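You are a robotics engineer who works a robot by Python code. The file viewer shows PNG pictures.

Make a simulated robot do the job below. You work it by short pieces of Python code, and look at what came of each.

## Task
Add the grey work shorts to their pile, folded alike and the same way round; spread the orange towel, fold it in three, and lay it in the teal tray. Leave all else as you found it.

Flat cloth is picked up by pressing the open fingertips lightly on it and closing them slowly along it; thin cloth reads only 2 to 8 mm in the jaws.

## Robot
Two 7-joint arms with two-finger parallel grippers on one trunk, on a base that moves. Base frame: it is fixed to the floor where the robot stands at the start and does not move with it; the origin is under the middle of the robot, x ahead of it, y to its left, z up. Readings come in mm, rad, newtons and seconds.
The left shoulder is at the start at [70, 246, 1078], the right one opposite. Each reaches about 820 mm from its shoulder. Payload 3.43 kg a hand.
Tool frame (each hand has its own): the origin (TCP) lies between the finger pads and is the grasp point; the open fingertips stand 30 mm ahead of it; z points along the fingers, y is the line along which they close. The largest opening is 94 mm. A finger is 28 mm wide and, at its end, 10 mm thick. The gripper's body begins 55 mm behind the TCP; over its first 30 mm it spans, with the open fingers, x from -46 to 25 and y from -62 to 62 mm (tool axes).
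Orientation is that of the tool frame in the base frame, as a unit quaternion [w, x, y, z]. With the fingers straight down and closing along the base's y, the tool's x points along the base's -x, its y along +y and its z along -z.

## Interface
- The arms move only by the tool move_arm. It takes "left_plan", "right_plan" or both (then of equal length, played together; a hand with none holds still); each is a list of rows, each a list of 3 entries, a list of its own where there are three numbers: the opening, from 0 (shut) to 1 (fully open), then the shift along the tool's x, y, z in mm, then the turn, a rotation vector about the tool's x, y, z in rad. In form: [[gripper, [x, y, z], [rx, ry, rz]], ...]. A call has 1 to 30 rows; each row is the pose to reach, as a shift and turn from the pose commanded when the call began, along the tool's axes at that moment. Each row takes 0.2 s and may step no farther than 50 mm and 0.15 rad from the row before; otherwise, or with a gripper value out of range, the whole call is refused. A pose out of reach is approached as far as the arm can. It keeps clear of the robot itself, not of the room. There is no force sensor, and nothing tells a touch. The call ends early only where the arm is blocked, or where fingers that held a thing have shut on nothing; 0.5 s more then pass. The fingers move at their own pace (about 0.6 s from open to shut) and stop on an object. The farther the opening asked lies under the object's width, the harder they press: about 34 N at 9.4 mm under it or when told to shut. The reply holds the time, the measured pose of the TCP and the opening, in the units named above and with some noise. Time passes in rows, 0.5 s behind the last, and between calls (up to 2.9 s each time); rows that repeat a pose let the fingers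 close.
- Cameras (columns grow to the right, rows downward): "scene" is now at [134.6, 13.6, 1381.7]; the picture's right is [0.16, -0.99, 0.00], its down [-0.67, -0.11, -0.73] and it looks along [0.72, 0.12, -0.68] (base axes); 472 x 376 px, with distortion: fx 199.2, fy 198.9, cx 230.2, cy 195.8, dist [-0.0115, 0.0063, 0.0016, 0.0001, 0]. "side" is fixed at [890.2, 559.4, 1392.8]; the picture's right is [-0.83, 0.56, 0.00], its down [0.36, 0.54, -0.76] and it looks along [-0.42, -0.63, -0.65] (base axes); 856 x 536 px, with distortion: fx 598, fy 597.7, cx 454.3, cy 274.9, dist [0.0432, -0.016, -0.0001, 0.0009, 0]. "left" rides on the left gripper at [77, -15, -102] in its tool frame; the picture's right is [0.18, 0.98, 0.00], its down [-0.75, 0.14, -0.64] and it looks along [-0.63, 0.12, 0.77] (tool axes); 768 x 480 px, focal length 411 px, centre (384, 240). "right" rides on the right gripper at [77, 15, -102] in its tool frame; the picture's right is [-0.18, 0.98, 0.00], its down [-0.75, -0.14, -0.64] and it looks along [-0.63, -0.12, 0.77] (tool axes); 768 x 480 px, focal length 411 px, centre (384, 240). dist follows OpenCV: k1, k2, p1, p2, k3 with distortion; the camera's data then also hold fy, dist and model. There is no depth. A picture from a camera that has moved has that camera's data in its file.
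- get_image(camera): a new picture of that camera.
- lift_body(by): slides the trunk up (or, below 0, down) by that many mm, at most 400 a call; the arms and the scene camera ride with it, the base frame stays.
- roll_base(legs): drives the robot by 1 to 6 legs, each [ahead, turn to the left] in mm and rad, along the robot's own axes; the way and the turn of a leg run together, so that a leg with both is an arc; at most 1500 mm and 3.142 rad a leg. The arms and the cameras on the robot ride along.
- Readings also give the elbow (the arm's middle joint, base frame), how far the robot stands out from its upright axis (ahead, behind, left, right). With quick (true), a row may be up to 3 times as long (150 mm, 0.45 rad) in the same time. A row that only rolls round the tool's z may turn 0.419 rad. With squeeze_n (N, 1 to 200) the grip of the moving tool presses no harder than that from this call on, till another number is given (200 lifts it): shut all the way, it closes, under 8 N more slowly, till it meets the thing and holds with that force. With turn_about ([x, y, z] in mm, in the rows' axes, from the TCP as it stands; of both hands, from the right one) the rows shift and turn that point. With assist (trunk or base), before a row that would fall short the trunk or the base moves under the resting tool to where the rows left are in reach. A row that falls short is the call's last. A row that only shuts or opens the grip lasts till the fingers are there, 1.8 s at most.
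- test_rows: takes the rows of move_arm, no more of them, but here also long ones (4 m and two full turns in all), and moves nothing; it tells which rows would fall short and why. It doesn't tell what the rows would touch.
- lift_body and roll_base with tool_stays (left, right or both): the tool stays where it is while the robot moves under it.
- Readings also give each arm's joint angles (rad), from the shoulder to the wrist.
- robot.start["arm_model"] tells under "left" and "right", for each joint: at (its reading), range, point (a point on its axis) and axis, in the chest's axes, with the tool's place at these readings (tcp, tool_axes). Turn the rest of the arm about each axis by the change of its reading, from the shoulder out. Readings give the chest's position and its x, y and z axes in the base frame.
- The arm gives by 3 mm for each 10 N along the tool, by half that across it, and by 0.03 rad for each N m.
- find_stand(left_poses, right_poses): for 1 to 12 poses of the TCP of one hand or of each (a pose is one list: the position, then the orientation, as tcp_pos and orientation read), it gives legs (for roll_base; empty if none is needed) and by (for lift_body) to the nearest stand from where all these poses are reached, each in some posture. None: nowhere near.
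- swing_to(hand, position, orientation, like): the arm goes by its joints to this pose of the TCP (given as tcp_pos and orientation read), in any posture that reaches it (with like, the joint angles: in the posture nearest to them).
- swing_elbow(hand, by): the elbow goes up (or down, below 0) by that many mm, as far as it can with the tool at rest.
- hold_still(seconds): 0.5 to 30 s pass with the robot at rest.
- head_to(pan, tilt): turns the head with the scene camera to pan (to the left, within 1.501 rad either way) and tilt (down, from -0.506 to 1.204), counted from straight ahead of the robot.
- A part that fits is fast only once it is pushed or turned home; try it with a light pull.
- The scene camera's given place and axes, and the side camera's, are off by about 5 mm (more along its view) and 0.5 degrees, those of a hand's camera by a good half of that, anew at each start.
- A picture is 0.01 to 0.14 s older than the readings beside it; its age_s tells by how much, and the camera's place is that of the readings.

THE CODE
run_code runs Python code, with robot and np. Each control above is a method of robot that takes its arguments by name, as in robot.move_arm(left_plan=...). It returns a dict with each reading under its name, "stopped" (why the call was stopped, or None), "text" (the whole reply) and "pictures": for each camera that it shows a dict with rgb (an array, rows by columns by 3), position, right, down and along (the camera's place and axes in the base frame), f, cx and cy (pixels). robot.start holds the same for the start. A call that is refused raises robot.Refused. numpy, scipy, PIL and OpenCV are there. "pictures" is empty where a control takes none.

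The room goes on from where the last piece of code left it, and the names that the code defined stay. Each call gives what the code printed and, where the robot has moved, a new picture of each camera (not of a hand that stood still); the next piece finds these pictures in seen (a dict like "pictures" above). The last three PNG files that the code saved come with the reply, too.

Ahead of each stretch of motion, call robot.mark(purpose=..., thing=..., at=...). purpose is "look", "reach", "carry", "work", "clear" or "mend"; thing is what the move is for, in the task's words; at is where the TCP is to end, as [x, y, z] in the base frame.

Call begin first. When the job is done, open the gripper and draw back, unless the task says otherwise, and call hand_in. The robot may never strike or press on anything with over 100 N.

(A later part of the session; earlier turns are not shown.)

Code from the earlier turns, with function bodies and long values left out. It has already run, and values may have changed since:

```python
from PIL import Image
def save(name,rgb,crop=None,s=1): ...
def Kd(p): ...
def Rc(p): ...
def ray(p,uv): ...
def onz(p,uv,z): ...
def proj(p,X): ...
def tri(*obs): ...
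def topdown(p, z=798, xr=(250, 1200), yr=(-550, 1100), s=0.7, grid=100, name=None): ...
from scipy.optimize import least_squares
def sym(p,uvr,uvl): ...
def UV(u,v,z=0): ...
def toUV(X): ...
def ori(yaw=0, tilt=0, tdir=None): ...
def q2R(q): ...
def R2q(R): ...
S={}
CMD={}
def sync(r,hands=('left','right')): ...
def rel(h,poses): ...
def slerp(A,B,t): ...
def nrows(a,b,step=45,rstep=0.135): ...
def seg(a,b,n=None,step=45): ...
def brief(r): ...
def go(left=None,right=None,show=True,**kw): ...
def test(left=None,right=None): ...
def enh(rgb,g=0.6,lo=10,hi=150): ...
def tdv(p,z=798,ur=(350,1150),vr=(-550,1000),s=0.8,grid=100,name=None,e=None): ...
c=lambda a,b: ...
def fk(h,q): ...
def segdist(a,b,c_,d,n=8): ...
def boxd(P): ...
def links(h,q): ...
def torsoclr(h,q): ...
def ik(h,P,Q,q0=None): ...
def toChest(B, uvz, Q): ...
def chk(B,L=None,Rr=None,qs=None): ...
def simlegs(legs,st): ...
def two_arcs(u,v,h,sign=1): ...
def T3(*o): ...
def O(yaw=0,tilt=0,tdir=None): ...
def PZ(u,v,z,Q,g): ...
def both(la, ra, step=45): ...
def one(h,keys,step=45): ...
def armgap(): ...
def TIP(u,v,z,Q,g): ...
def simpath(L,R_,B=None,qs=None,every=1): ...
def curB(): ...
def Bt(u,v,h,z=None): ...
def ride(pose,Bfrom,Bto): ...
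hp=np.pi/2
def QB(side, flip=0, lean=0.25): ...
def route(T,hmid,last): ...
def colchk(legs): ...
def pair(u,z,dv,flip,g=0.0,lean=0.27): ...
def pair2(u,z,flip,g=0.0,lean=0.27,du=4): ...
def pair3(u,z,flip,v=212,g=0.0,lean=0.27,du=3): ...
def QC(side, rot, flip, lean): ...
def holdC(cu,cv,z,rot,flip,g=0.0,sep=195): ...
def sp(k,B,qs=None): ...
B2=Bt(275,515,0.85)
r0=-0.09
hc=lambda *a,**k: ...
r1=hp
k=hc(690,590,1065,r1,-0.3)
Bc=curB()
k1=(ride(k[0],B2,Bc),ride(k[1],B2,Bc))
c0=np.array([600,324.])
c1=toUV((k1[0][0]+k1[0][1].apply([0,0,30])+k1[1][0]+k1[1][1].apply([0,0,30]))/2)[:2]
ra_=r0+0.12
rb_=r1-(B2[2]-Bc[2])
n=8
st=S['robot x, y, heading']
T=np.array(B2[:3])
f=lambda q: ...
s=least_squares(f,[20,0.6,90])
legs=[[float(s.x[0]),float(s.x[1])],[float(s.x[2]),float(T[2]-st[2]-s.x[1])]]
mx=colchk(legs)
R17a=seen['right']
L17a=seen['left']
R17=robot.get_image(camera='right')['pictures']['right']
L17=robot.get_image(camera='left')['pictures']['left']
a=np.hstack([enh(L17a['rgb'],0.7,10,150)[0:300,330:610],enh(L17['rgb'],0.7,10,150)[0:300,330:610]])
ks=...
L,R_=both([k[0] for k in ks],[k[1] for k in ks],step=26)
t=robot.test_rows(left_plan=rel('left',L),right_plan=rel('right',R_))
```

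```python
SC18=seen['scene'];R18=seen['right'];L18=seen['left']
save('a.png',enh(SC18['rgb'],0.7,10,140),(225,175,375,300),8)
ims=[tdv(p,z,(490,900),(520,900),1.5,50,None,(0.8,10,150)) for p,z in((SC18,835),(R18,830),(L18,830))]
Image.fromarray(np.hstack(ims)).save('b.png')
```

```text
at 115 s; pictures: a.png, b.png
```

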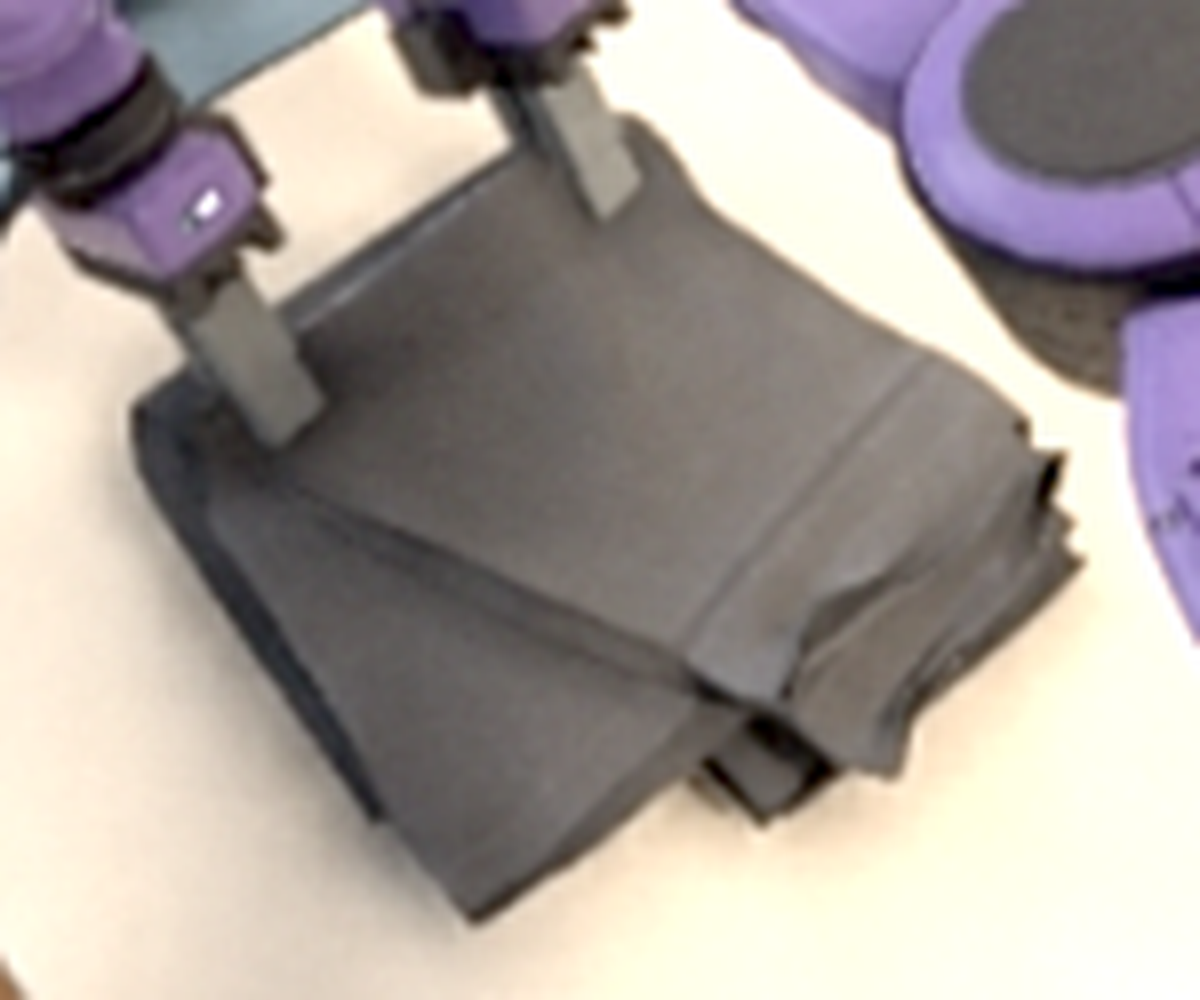

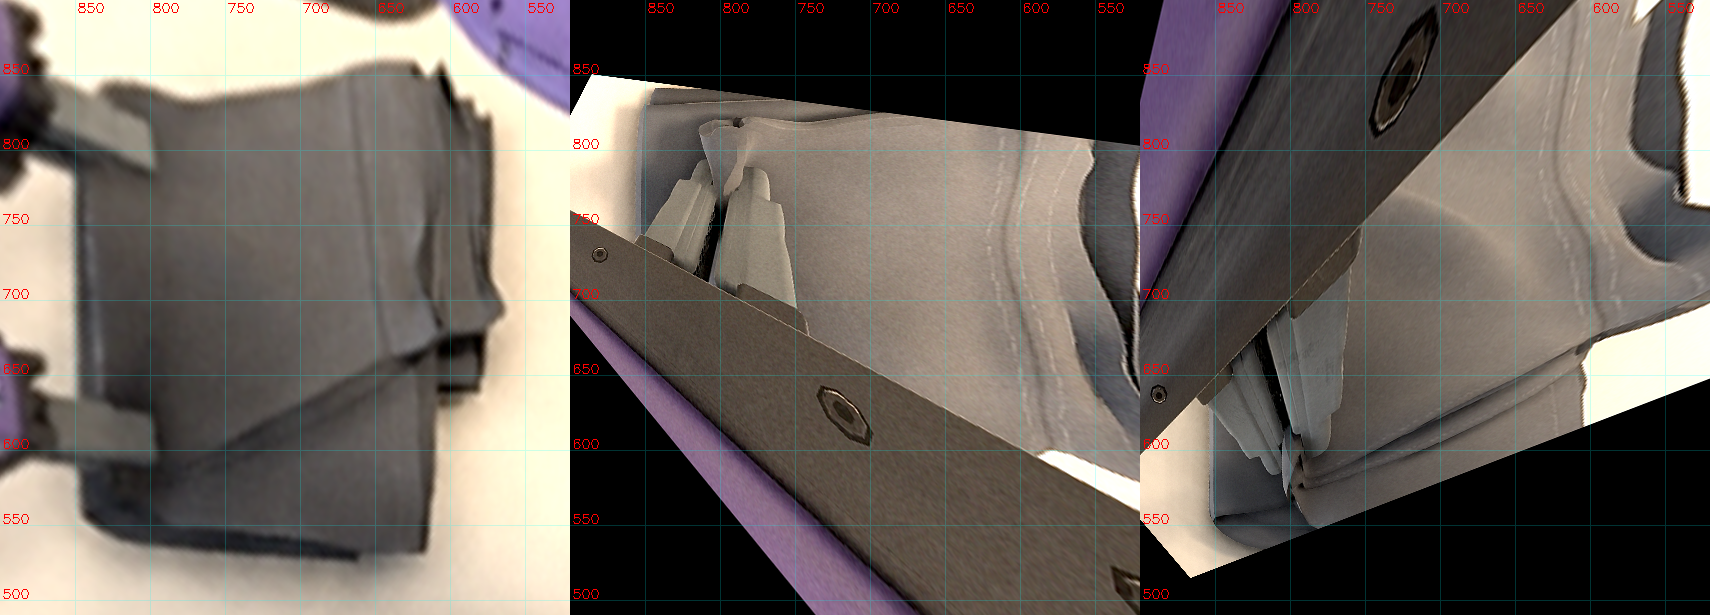

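```python
r1=hp-0.03
ks=[hc(690,785,885,hp,-0.65),hc(688,715,965,r1,-0.55),hc(686,645,1035,r1,-0.45),hc(686,603,1072,r1,-0.42)]
L,R_=both([k[0] for k in ks],[k[1] for k in ks],step=36)
k0=hc(686,596,1076,r1,-0.42);L+=[k0[0]];R_+=[k0[1]]
ks=[hc(686,596,1070,r1,-0.42),hc(686,606,1055,r1,-0.44),hc(686,626,1038,r1,-0.47),hc(686,649,1017,r1,-0.5),hc(686,692,977,r1,-0.55),hc(686,740,930,r1,-0.58),hc(686,780,888,r1,-0.6),hc(686,802,858,r1,-0.6)]
a,b=L[-1],R_[-1]
for k in ks:
    n=nrows(a,k[0],22);L+=seg(a,k[0],n);R_+=seg(b,k[1],n);a,b=k
print(len(L))
t=robot.test_rows(left_plan=rel('left',L[:30]),right_plan=rel('right',R_[:30]));print(t['text'])
if t['text'].startswith('every'):
    robot.mark(purpose="mend",thing="grey work shorts, hems past the pile",at=[float(x) for x in L[-1][0]])
    r=go(L,R_)
    SC19=robot.get_image(camera='scene')['pictures']['scene'];R19=robot.get_image(camera='right')['pictures']['right'];L19=robot.get_image(camera='left')['pictures']['left']
    save('a.png',enh(SC19['rgb'],0.7,10,140),(225,175,375,300),8)
    ims=[tdv(p,z,(490,900),(520,900),1.5,50,None,(0.8,10,150)) for p,z in((SC19,835),(R19,830),(L19,830))]
    Image.fromarray(np.hstack(ims)).save('b.png')
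```

```text
30
every row is in reach
t 124.6 stopped None
  left uv [588.6 822.6 881.4] open 7.6 q [1.429, 0.447, 1.433, 1.592, -0.773, -1.262, 0.48] elb [ 236.5 1000.9 1104. ]
  right uv [775.2 816.9 882.1] open 9.0 q [1.707, 0.141, 0.895, 0.991, -0.499, -2.136, -0.862] elb [ 709.9  616.4 1168. ]
  base [209.6, 547.8, 0.975] chest [210.4, 547.2, 1146.9]
at 125 s; pictures: scene, right, left, side, a.png, b.png
```

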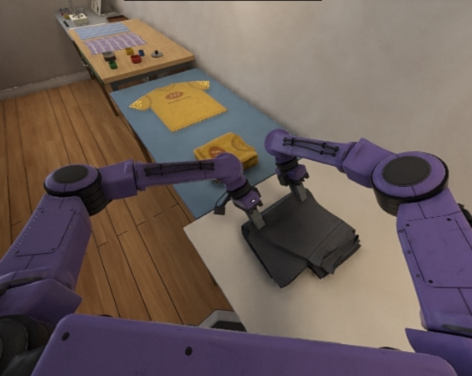

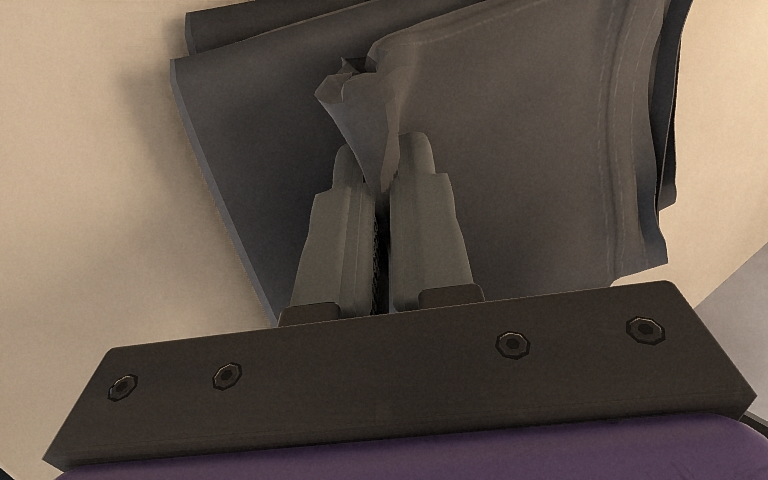

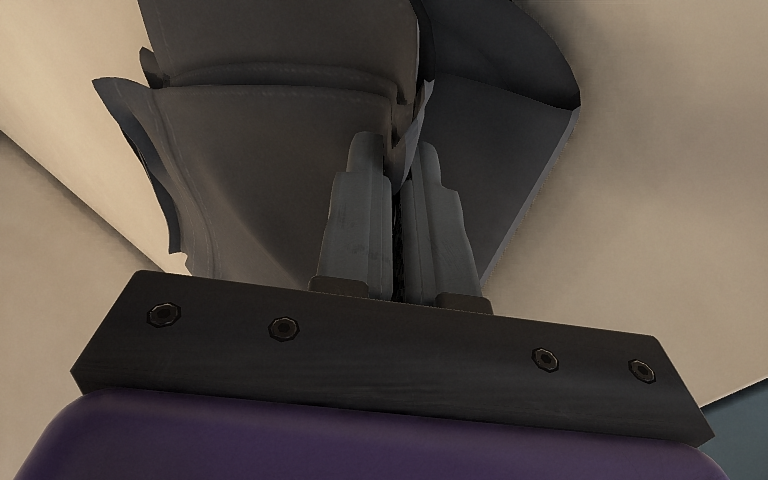

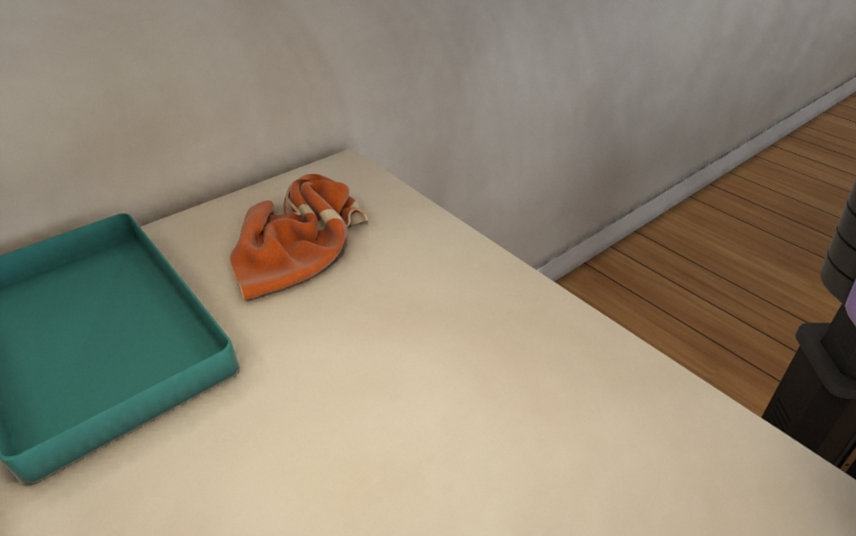

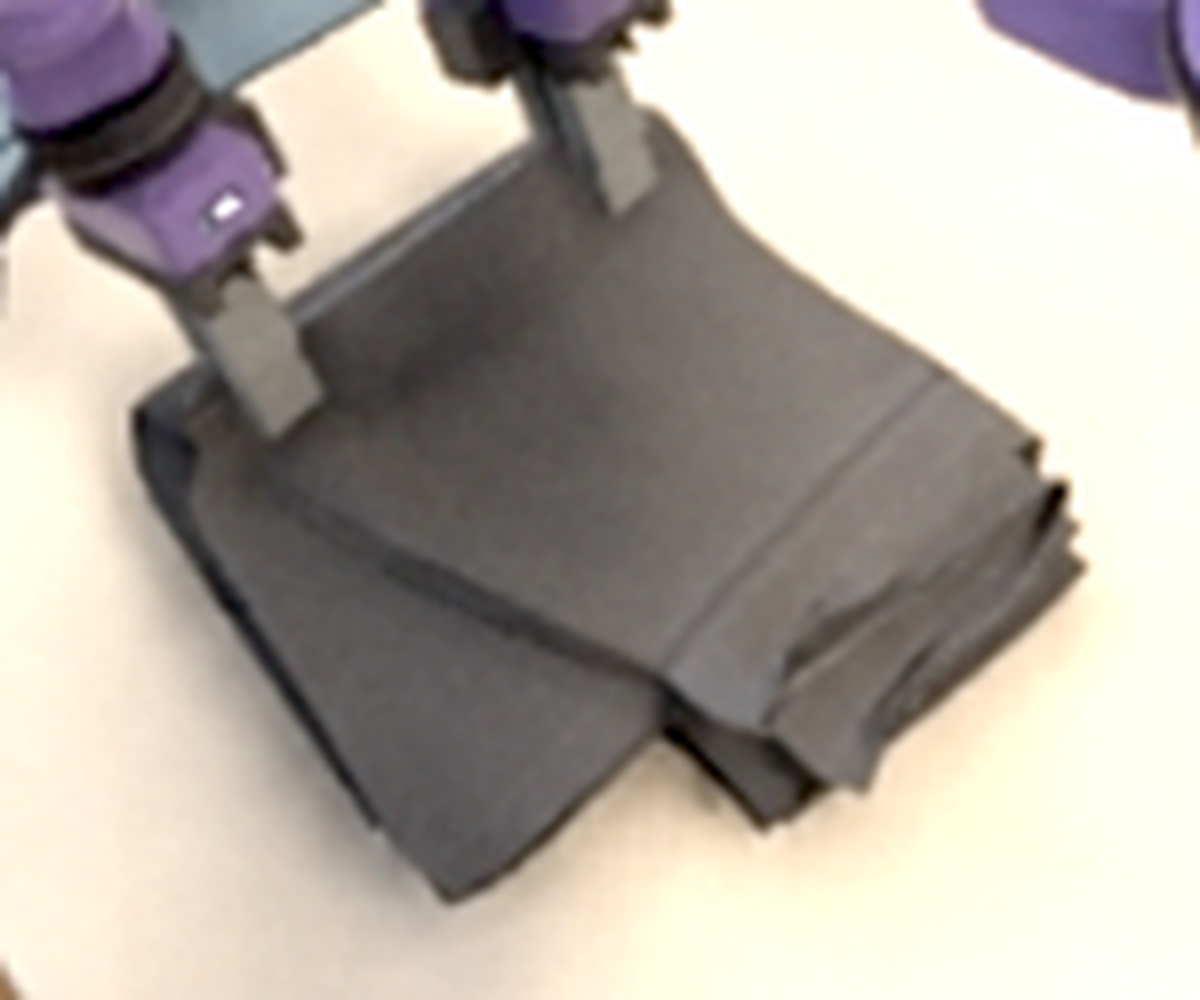

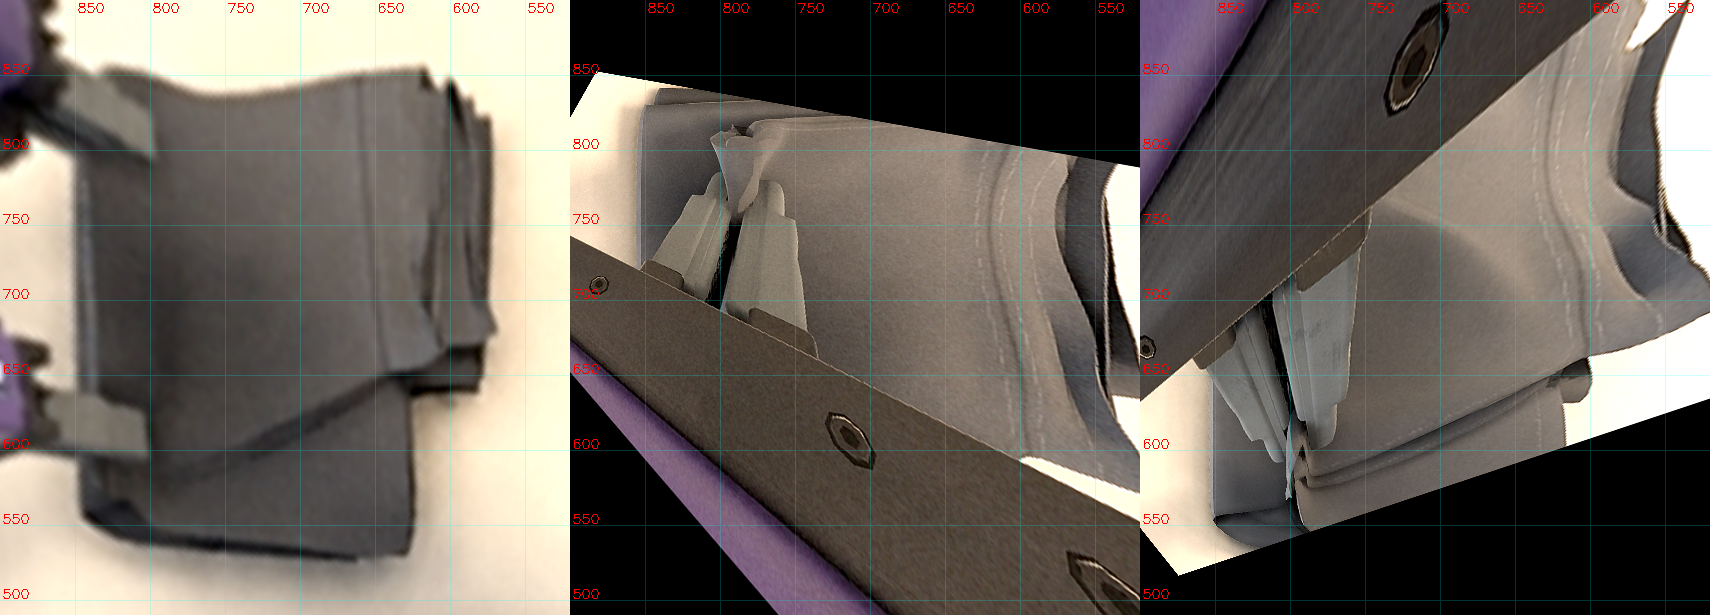

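```python
ks=[hc(685,820,846,r1,-0.72)]
L,R_=both([k[0] for k in ks],[k[1] for k in ks],step=10)
ks=[hc(685,818,848,r1,-0.72,0.25),hc(685,815,851,r1,-0.72,0.42),hc(685,815,851,r1,-0.72,0.42)]
L+=[k[0] for k in ks];R_+=[k[1] for k in ks]
ks=[hc(685,835,868,r1,-0.62,0.42),hc(685,848,895,r1,-0.5,0.42),hc(680,835,960,r1,-0.25,0.5)]
a,b=L[-1],R_[-1];L2_=[];R2_=[]
for k in ks:
    n=nrows(a,k[0],22);L2_+=seg(a,k[0],n);R2_+=seg(b,k[1],n);a,b=k
t=robot.test_rows(left_plan=rel('left',L+L2_),right_plan=rel('right',R_+R2_));print(t['text'])
if t['text'].startswith('every'):
    robot.mark(purpose="carry",thing="grey work shorts to their pile",at=[float(x) for x in L[-1][0]])
    r=go(L,R_,show=False)
    robot.mark(purpose="clear",thing="grey work shorts",at=[float(x) for x in L2_[-1][0]])
    r=go(L2_,R2_)
    SC19=robot.get_image(camera='scene')['pictures']['scene'];R19=robot.get_image(camera='right')['pictures']['right'];L19=robot.get_image(camera='left')['pictures']['left']
    save('a.png',enh(SC19['rgb'],0.7,10,140),(225,175,375,300),8)
    ims=[tdv(p,z,(490,900),(520,900),1.5,50,None,(0.8,10,150)) for p,z in((SC19,840),(R19,840),(L19,840))]
    Image.fromarray(np.hstack(ims)).save('b.png')
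```

```text
every row is in reach
t 128.9 stopped None
  left uv [582.1 846.3 987.5] open 48.2 q [1.777, 0.461, 1.408, 1.754, -0.82, -1.429, 0.777] elb [ 232.5 1001.4 1198. ]
  right uv [768.9 840.6 987.6] open 46.8 q [1.976, 0.347, 1.019, 1.316, -0.625, -1.913, -0.848] elb [ 736.3  559.9 1243. ]
  base [209.6, 547.8, 0.975] chest [210.6, 546.9, 1146.8]
at 129 s; pictures: scene, right, left, side, a.png, b.png
```

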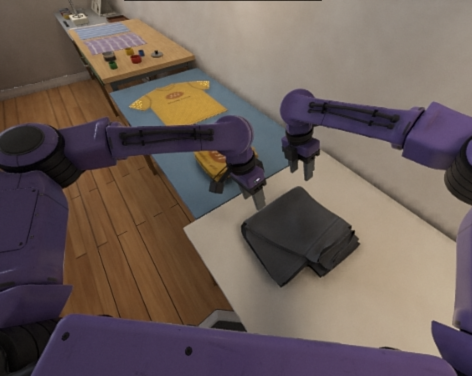

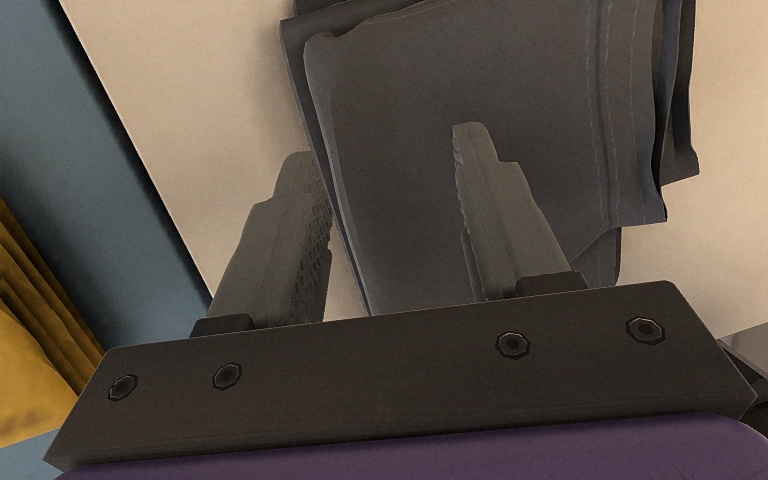

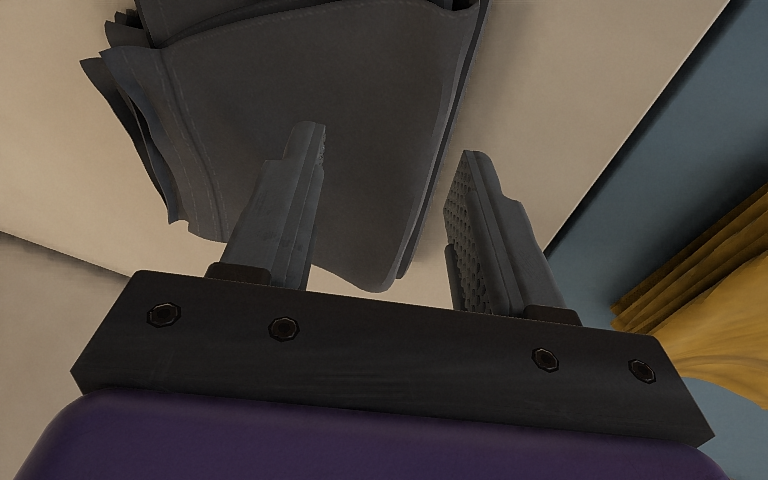

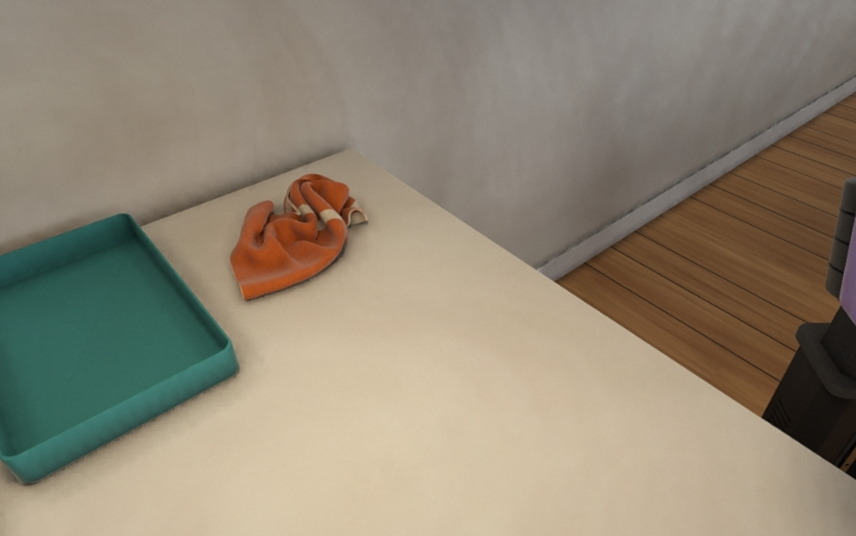

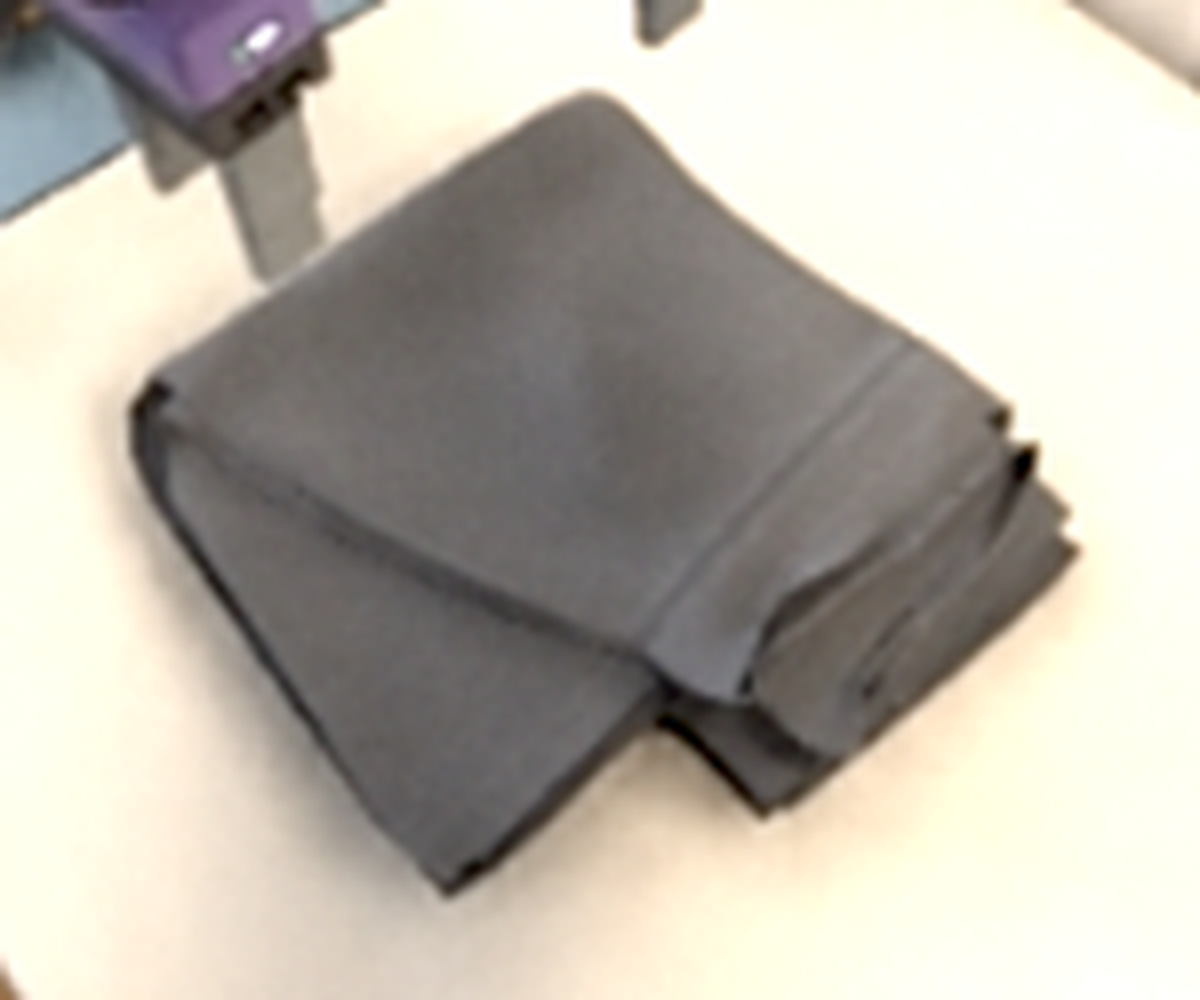

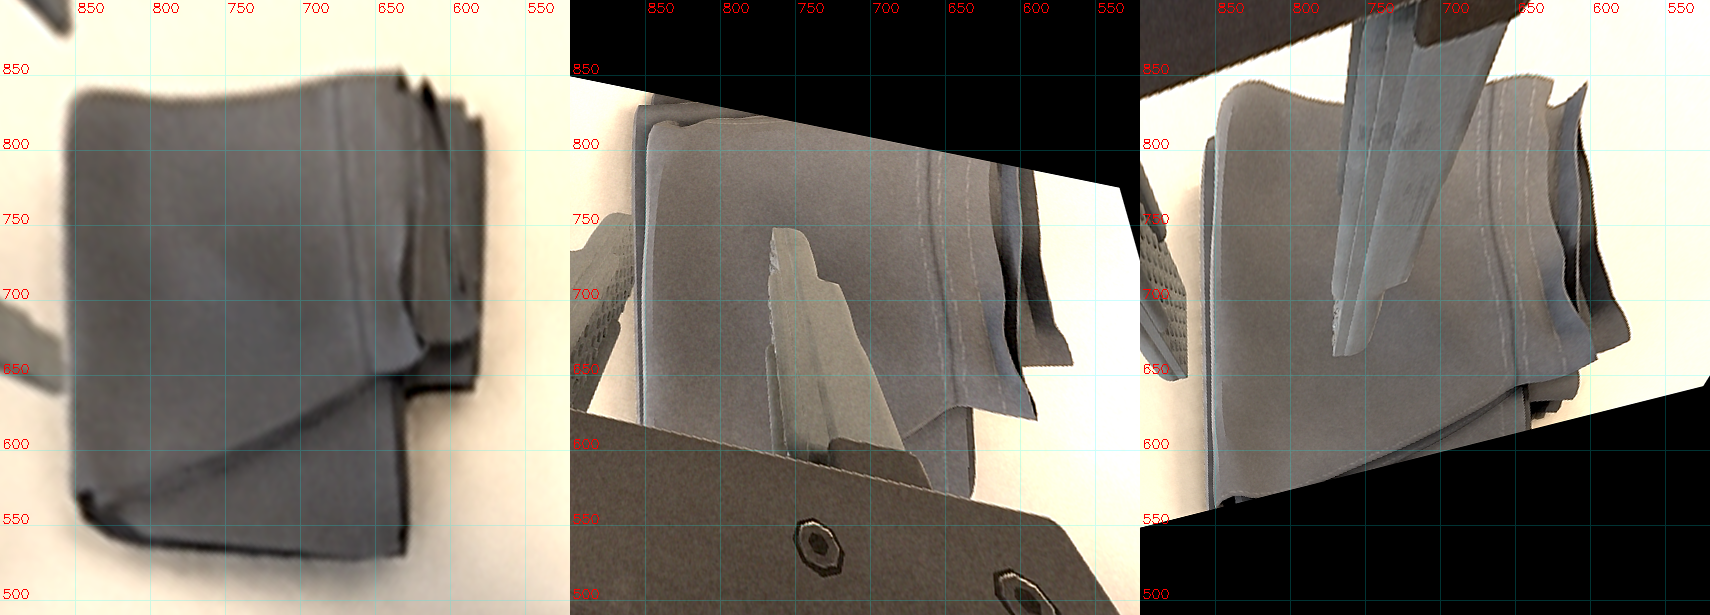

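```python
QS=O(hp,0.0)
R_=one('right',[TIP(745,715,880,QS,0.0),TIP(745,700,848,QS,0.0),TIP(745,698,838,QS,0.0)],step=40)
L=seg(CMD['left'],TIP(520,860,1000,O(-0.6,0.1),0.6),len(R_))
t=robot.test_rows(left_plan=rel('left',L),right_plan=rel('right',R_));print(t['text'])
qs=simpath(L,R_,every=2)
if t['text'].startswith('every'):
    robot.mark(purpose="work",thing="grey work shorts, smooth the top layer",at=[float(x) for x in UV(745,668,868)])
    r=go(L,R_);print('cmd',toUV(CMD['right'][0]))
```

```text
every row is in reach
0 l [ 446.  -12. -155.] e0 clr130 cam273 q[ 1.8  0.5  1.4  1.8 -0.8 -1.5  0.8] | r [ 558. -167. -165.] e0 clr122 cam479 q[ 2.   0.4  1.   1.4 -0.6 -1.9 -0.7] gap 187
2 l [ 442.   -4. -149.] e0 clr131 cam273 q[ 1.8  0.5  1.4  1.8 -0.8 -1.5  0.7] | r [ 540. -177. -178.] e0 clr128 cam445 q[ 2.   0.4  0.9  1.5 -0.6 -1.8 -0.5] gap 196
4 l [ 438.    4. -143.] e0 clr132 cam273 q[ 1.8  0.5  1.4  1.8 -0.8 -1.5  0.7] | r [ 521. -188. -191.] e0 clr134 cam410 q[ 2.1  0.5  0.9  1.6 -0.6 -1.6 -0.3] gap 208
6 l [ 434.   13. -138.] e0 clr133 cam273 q[ 1.8  0.5  1.4  1.8 -0.8 -1.6  0.6] | r [ 503. -199. -204.] e0 clr139 cam375 q[ 2.1  0.6  0.8  1.7 -0.7 -1.5 -0.1] gap 223
8 l [ 430.   21. -132.] e0 clr135 cam273 q[ 1.8  0.5  1.4  1.9 -0.8 -1.6  0.6] | r [ 485. -209. -217.] e0 clr145 cam339 q[ 2.2  0.7  0.7  1.8 -0.8 -1.4  0.1] gap 240
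10 l [ 425.   30. -126.] e0 clr136 cam273 q[ 1.9  0.6  1.4  1.9 -0.8 -1.7  0.5] | r [ 467. -220. -230.] e0 clr150 cam305 q[ 2.2  0.7  0.7  1.9 -0.9 -1.2  0.4] gap 259
12 l [ 421.   38. -120.] e0 clr137 cam273 q[ 1.9  0.6  1.5  1.9 -0.8 -1.7  0.4] | r [ 446. -235. -269.] e0 clr155 cam282 q[ 2.2  0.8  0.6  2.  -1.  -1.1  0.5] gap 281
13 l [ 419.   42. -117.] e0 clr138 cam273 q[ 1.9  0.6  1.5  2.  -0.8 -1.7  0.4] | r [ 445. -237. -279.] e0 clr155 cam281 q[ 2.2  0.8  0.6  2.  -1.1 -1.1  0.5] gap 287
t 132.6 stopped None
  left uv [ 518.   862.8 1028.7] open 57.2 q [1.883, 0.581, 1.457, 1.95, -0.77, -1.717, 0.422] elb [ 193.8 1006.  1223. ]
  right uv [745.8 700.  870.6] open 0.0 q [2.185, 0.796, 0.585, 2.012, -1.063, -1.108, 0.524] elb [ 778.3  423.9 1250. ]
  base [209.7, 547.9, 0.975] chest [209.8, 546.9, 1147.2]
cmd [745. 698. 868.]
at 133 s; pictures: scene, right, left, side
```

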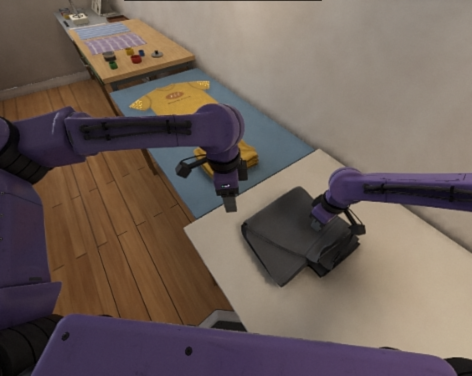

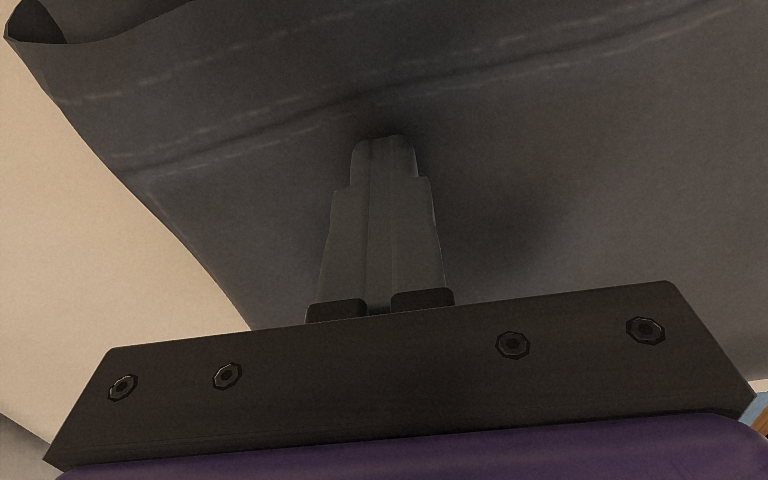

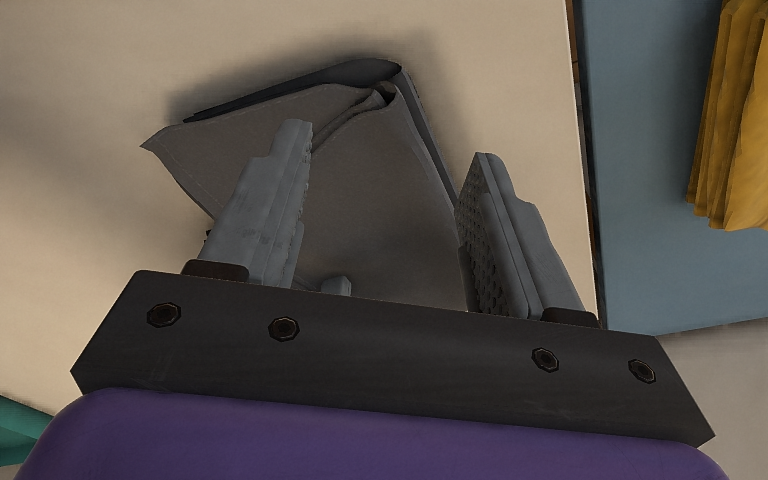

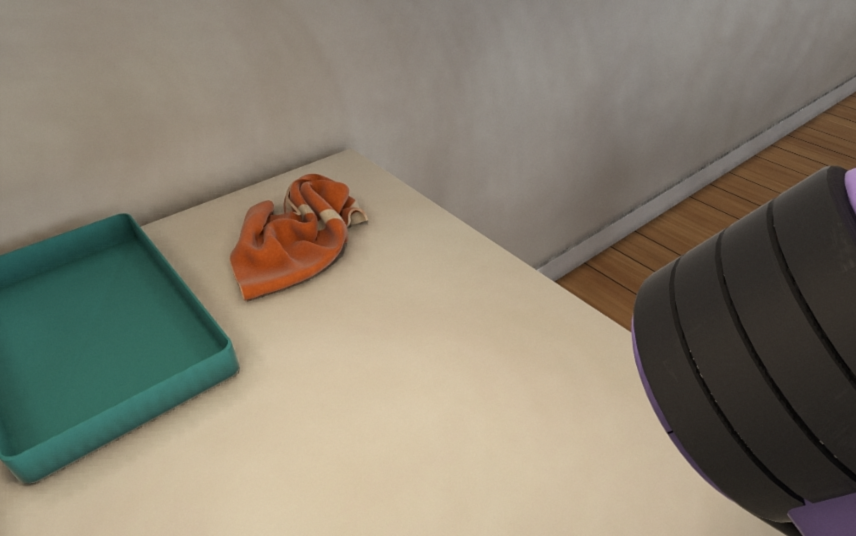

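```python
La=robot.get_image(camera='left')['pictures']['left'];Sa=robot.get_image(camera='scene')['pictures']['scene']
R_=[TIP(745,698,840,QS,0.0)]+seg(TIP(745,698,840,QS,0.0),TIP(744,684,840,QS,0.0),3)
r=go(right=R_)
Lb=robot.get_image(camera='left')['pictures']['left'];Sb=robot.get_image(camera='scene')['pictures']['scene']
save('a.png',np.vstack([enh(La['rgb'],0.7,10,150)[40:300,120:480],enh(Lb['rgb'],0.7,10,150)[40:300,120:480]]),None,2.2)
save('b.png',np.hstack([enh(Sa['rgb'],0.7,10,140)[175:300,230:375],enh(Sb['rgb'],0.7,10,140)[175:300,230:375]]),None,5)
```

```text
t 134.0 stopped None
  left uv [ 518.1  862.9 1028.5] open 57.2 q [1.883, 0.581, 1.457, 1.95, -0.768, -1.717, 0.422] elb [ 193.8 1006.  1223. ]
  right uv [744.5 686.4 871. ] open 0.0 q [2.213, 0.845, 0.56, 2.058, -1.091, -1.119, 0.532] elb [ 778.5  408.7 1249. ]
  base [209.7, 547.8, 0.975] chest [210.1, 547.2, 1146.7]
at 134 s; pictures: scene, right, side, a.png, b.png
```

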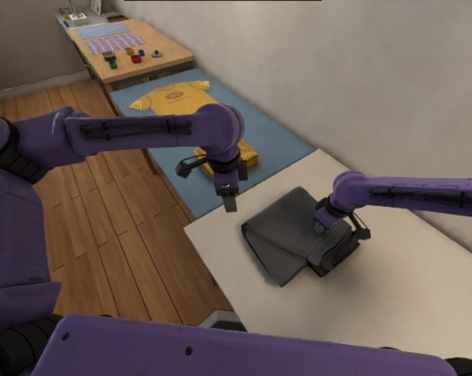

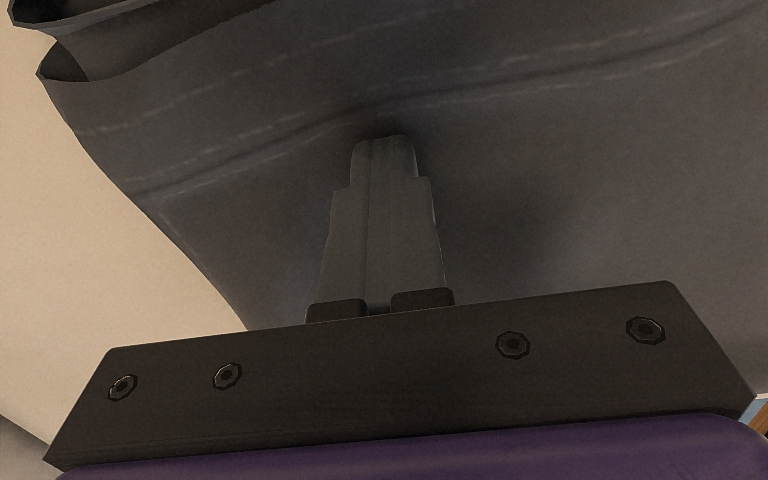

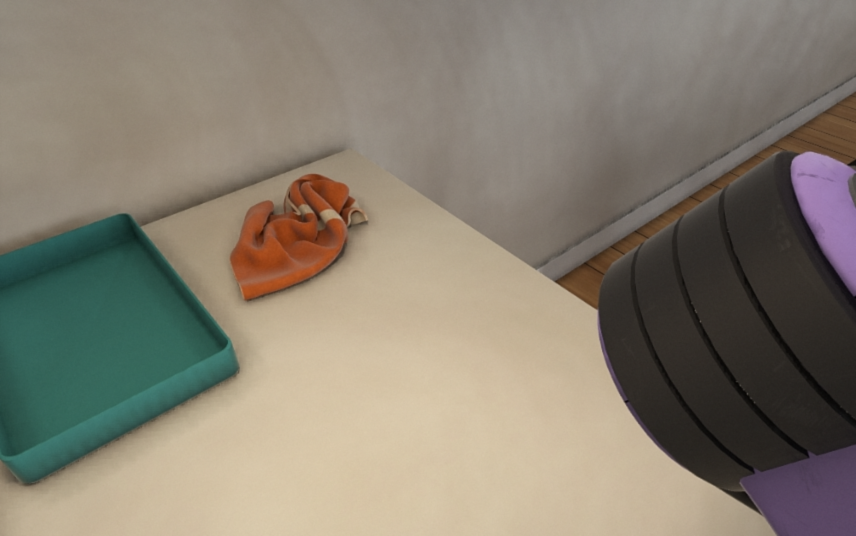

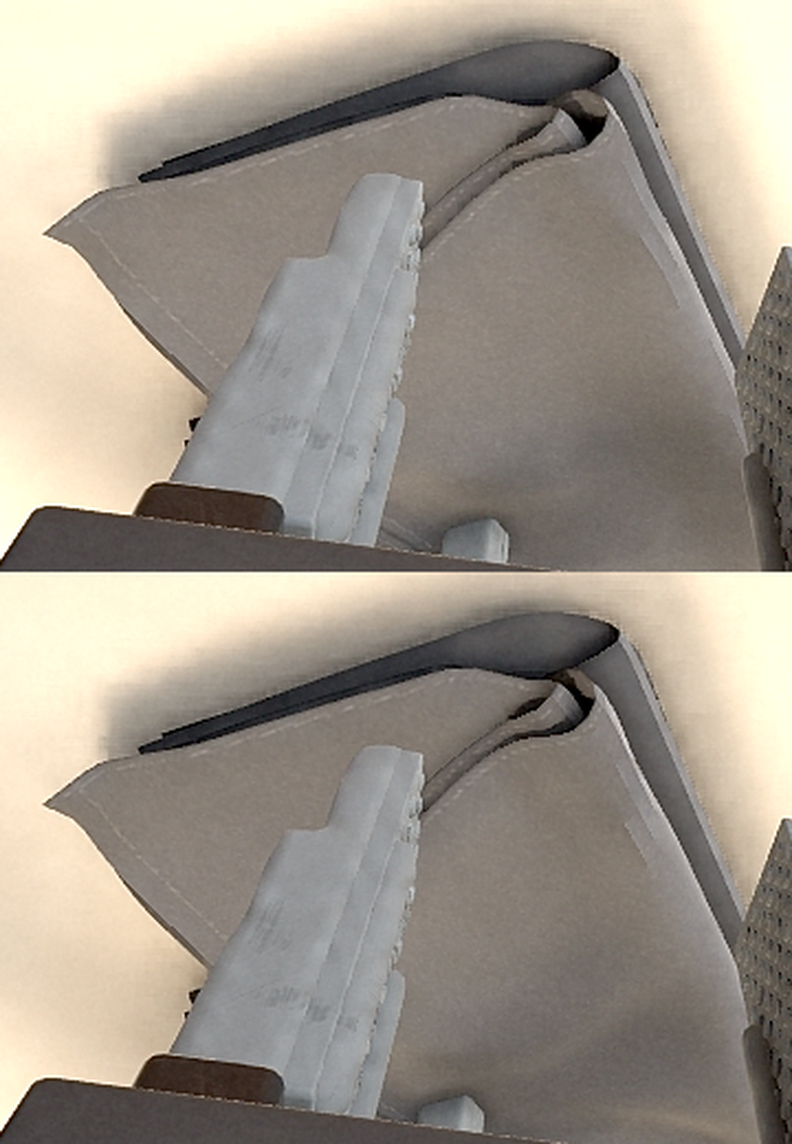

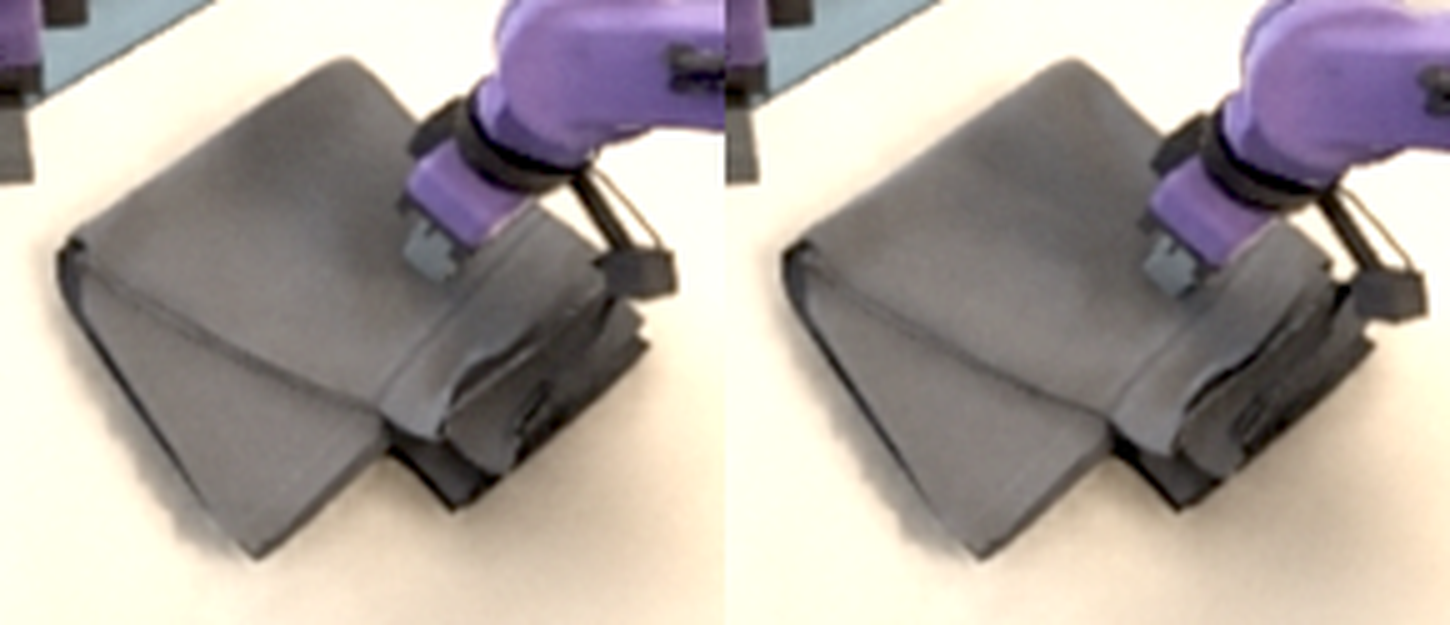

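```python
R_=seg(TIP(744,684,840,QS,0.0),TIP(742,662,840,QS,0.0),4)
r=go(right=R_,show=False)
robot.mark(purpose="clear",thing="grey work shorts",at=[float(x) for x in UV(770,560,1000)])
R_=one('right',[TIP(742,662,875,QS,0.0),TIP(770,560,970,O(hp-0.3,0.1),0.6)],step=40)
r=go(right=R_)
SC20=robot.get_image(camera='scene')['pictures']['scene'];R20=robot.get_image(camera='right')['pictures']['right']
save('a.png',enh(SC20['rgb'],0.7,10,140),(225,175,375,300),8)
ims=[tdv(p,z,(490,900),(520,900),1.5,50,None,(0.8,10,150)) for p,z in((SC20,842),(R20,842))]
Image.fromarray(np.hstack(ims)).save('b.png')
```

```text
t 136.9 stopped None
  left uv [ 518.5  862.4 1028.8] open 57.2 q [1.881, 0.581, 1.456, 1.95, -0.773, -1.716, 0.422] elb [ 193.8 1006.  1224. ]
  right uv [769.8 557.8 999.1] open 56.5 q [2.761, 1.841, 0.604, 2.374, -0.812, -2.253, 1.059] elb [ 720.9  223.3 1082. ]
  base [209.7, 547.9, 0.975] chest [210.5, 546.7, 1148.1]
at 137 s; pictures: scene, right, side, a.png, b.png
```

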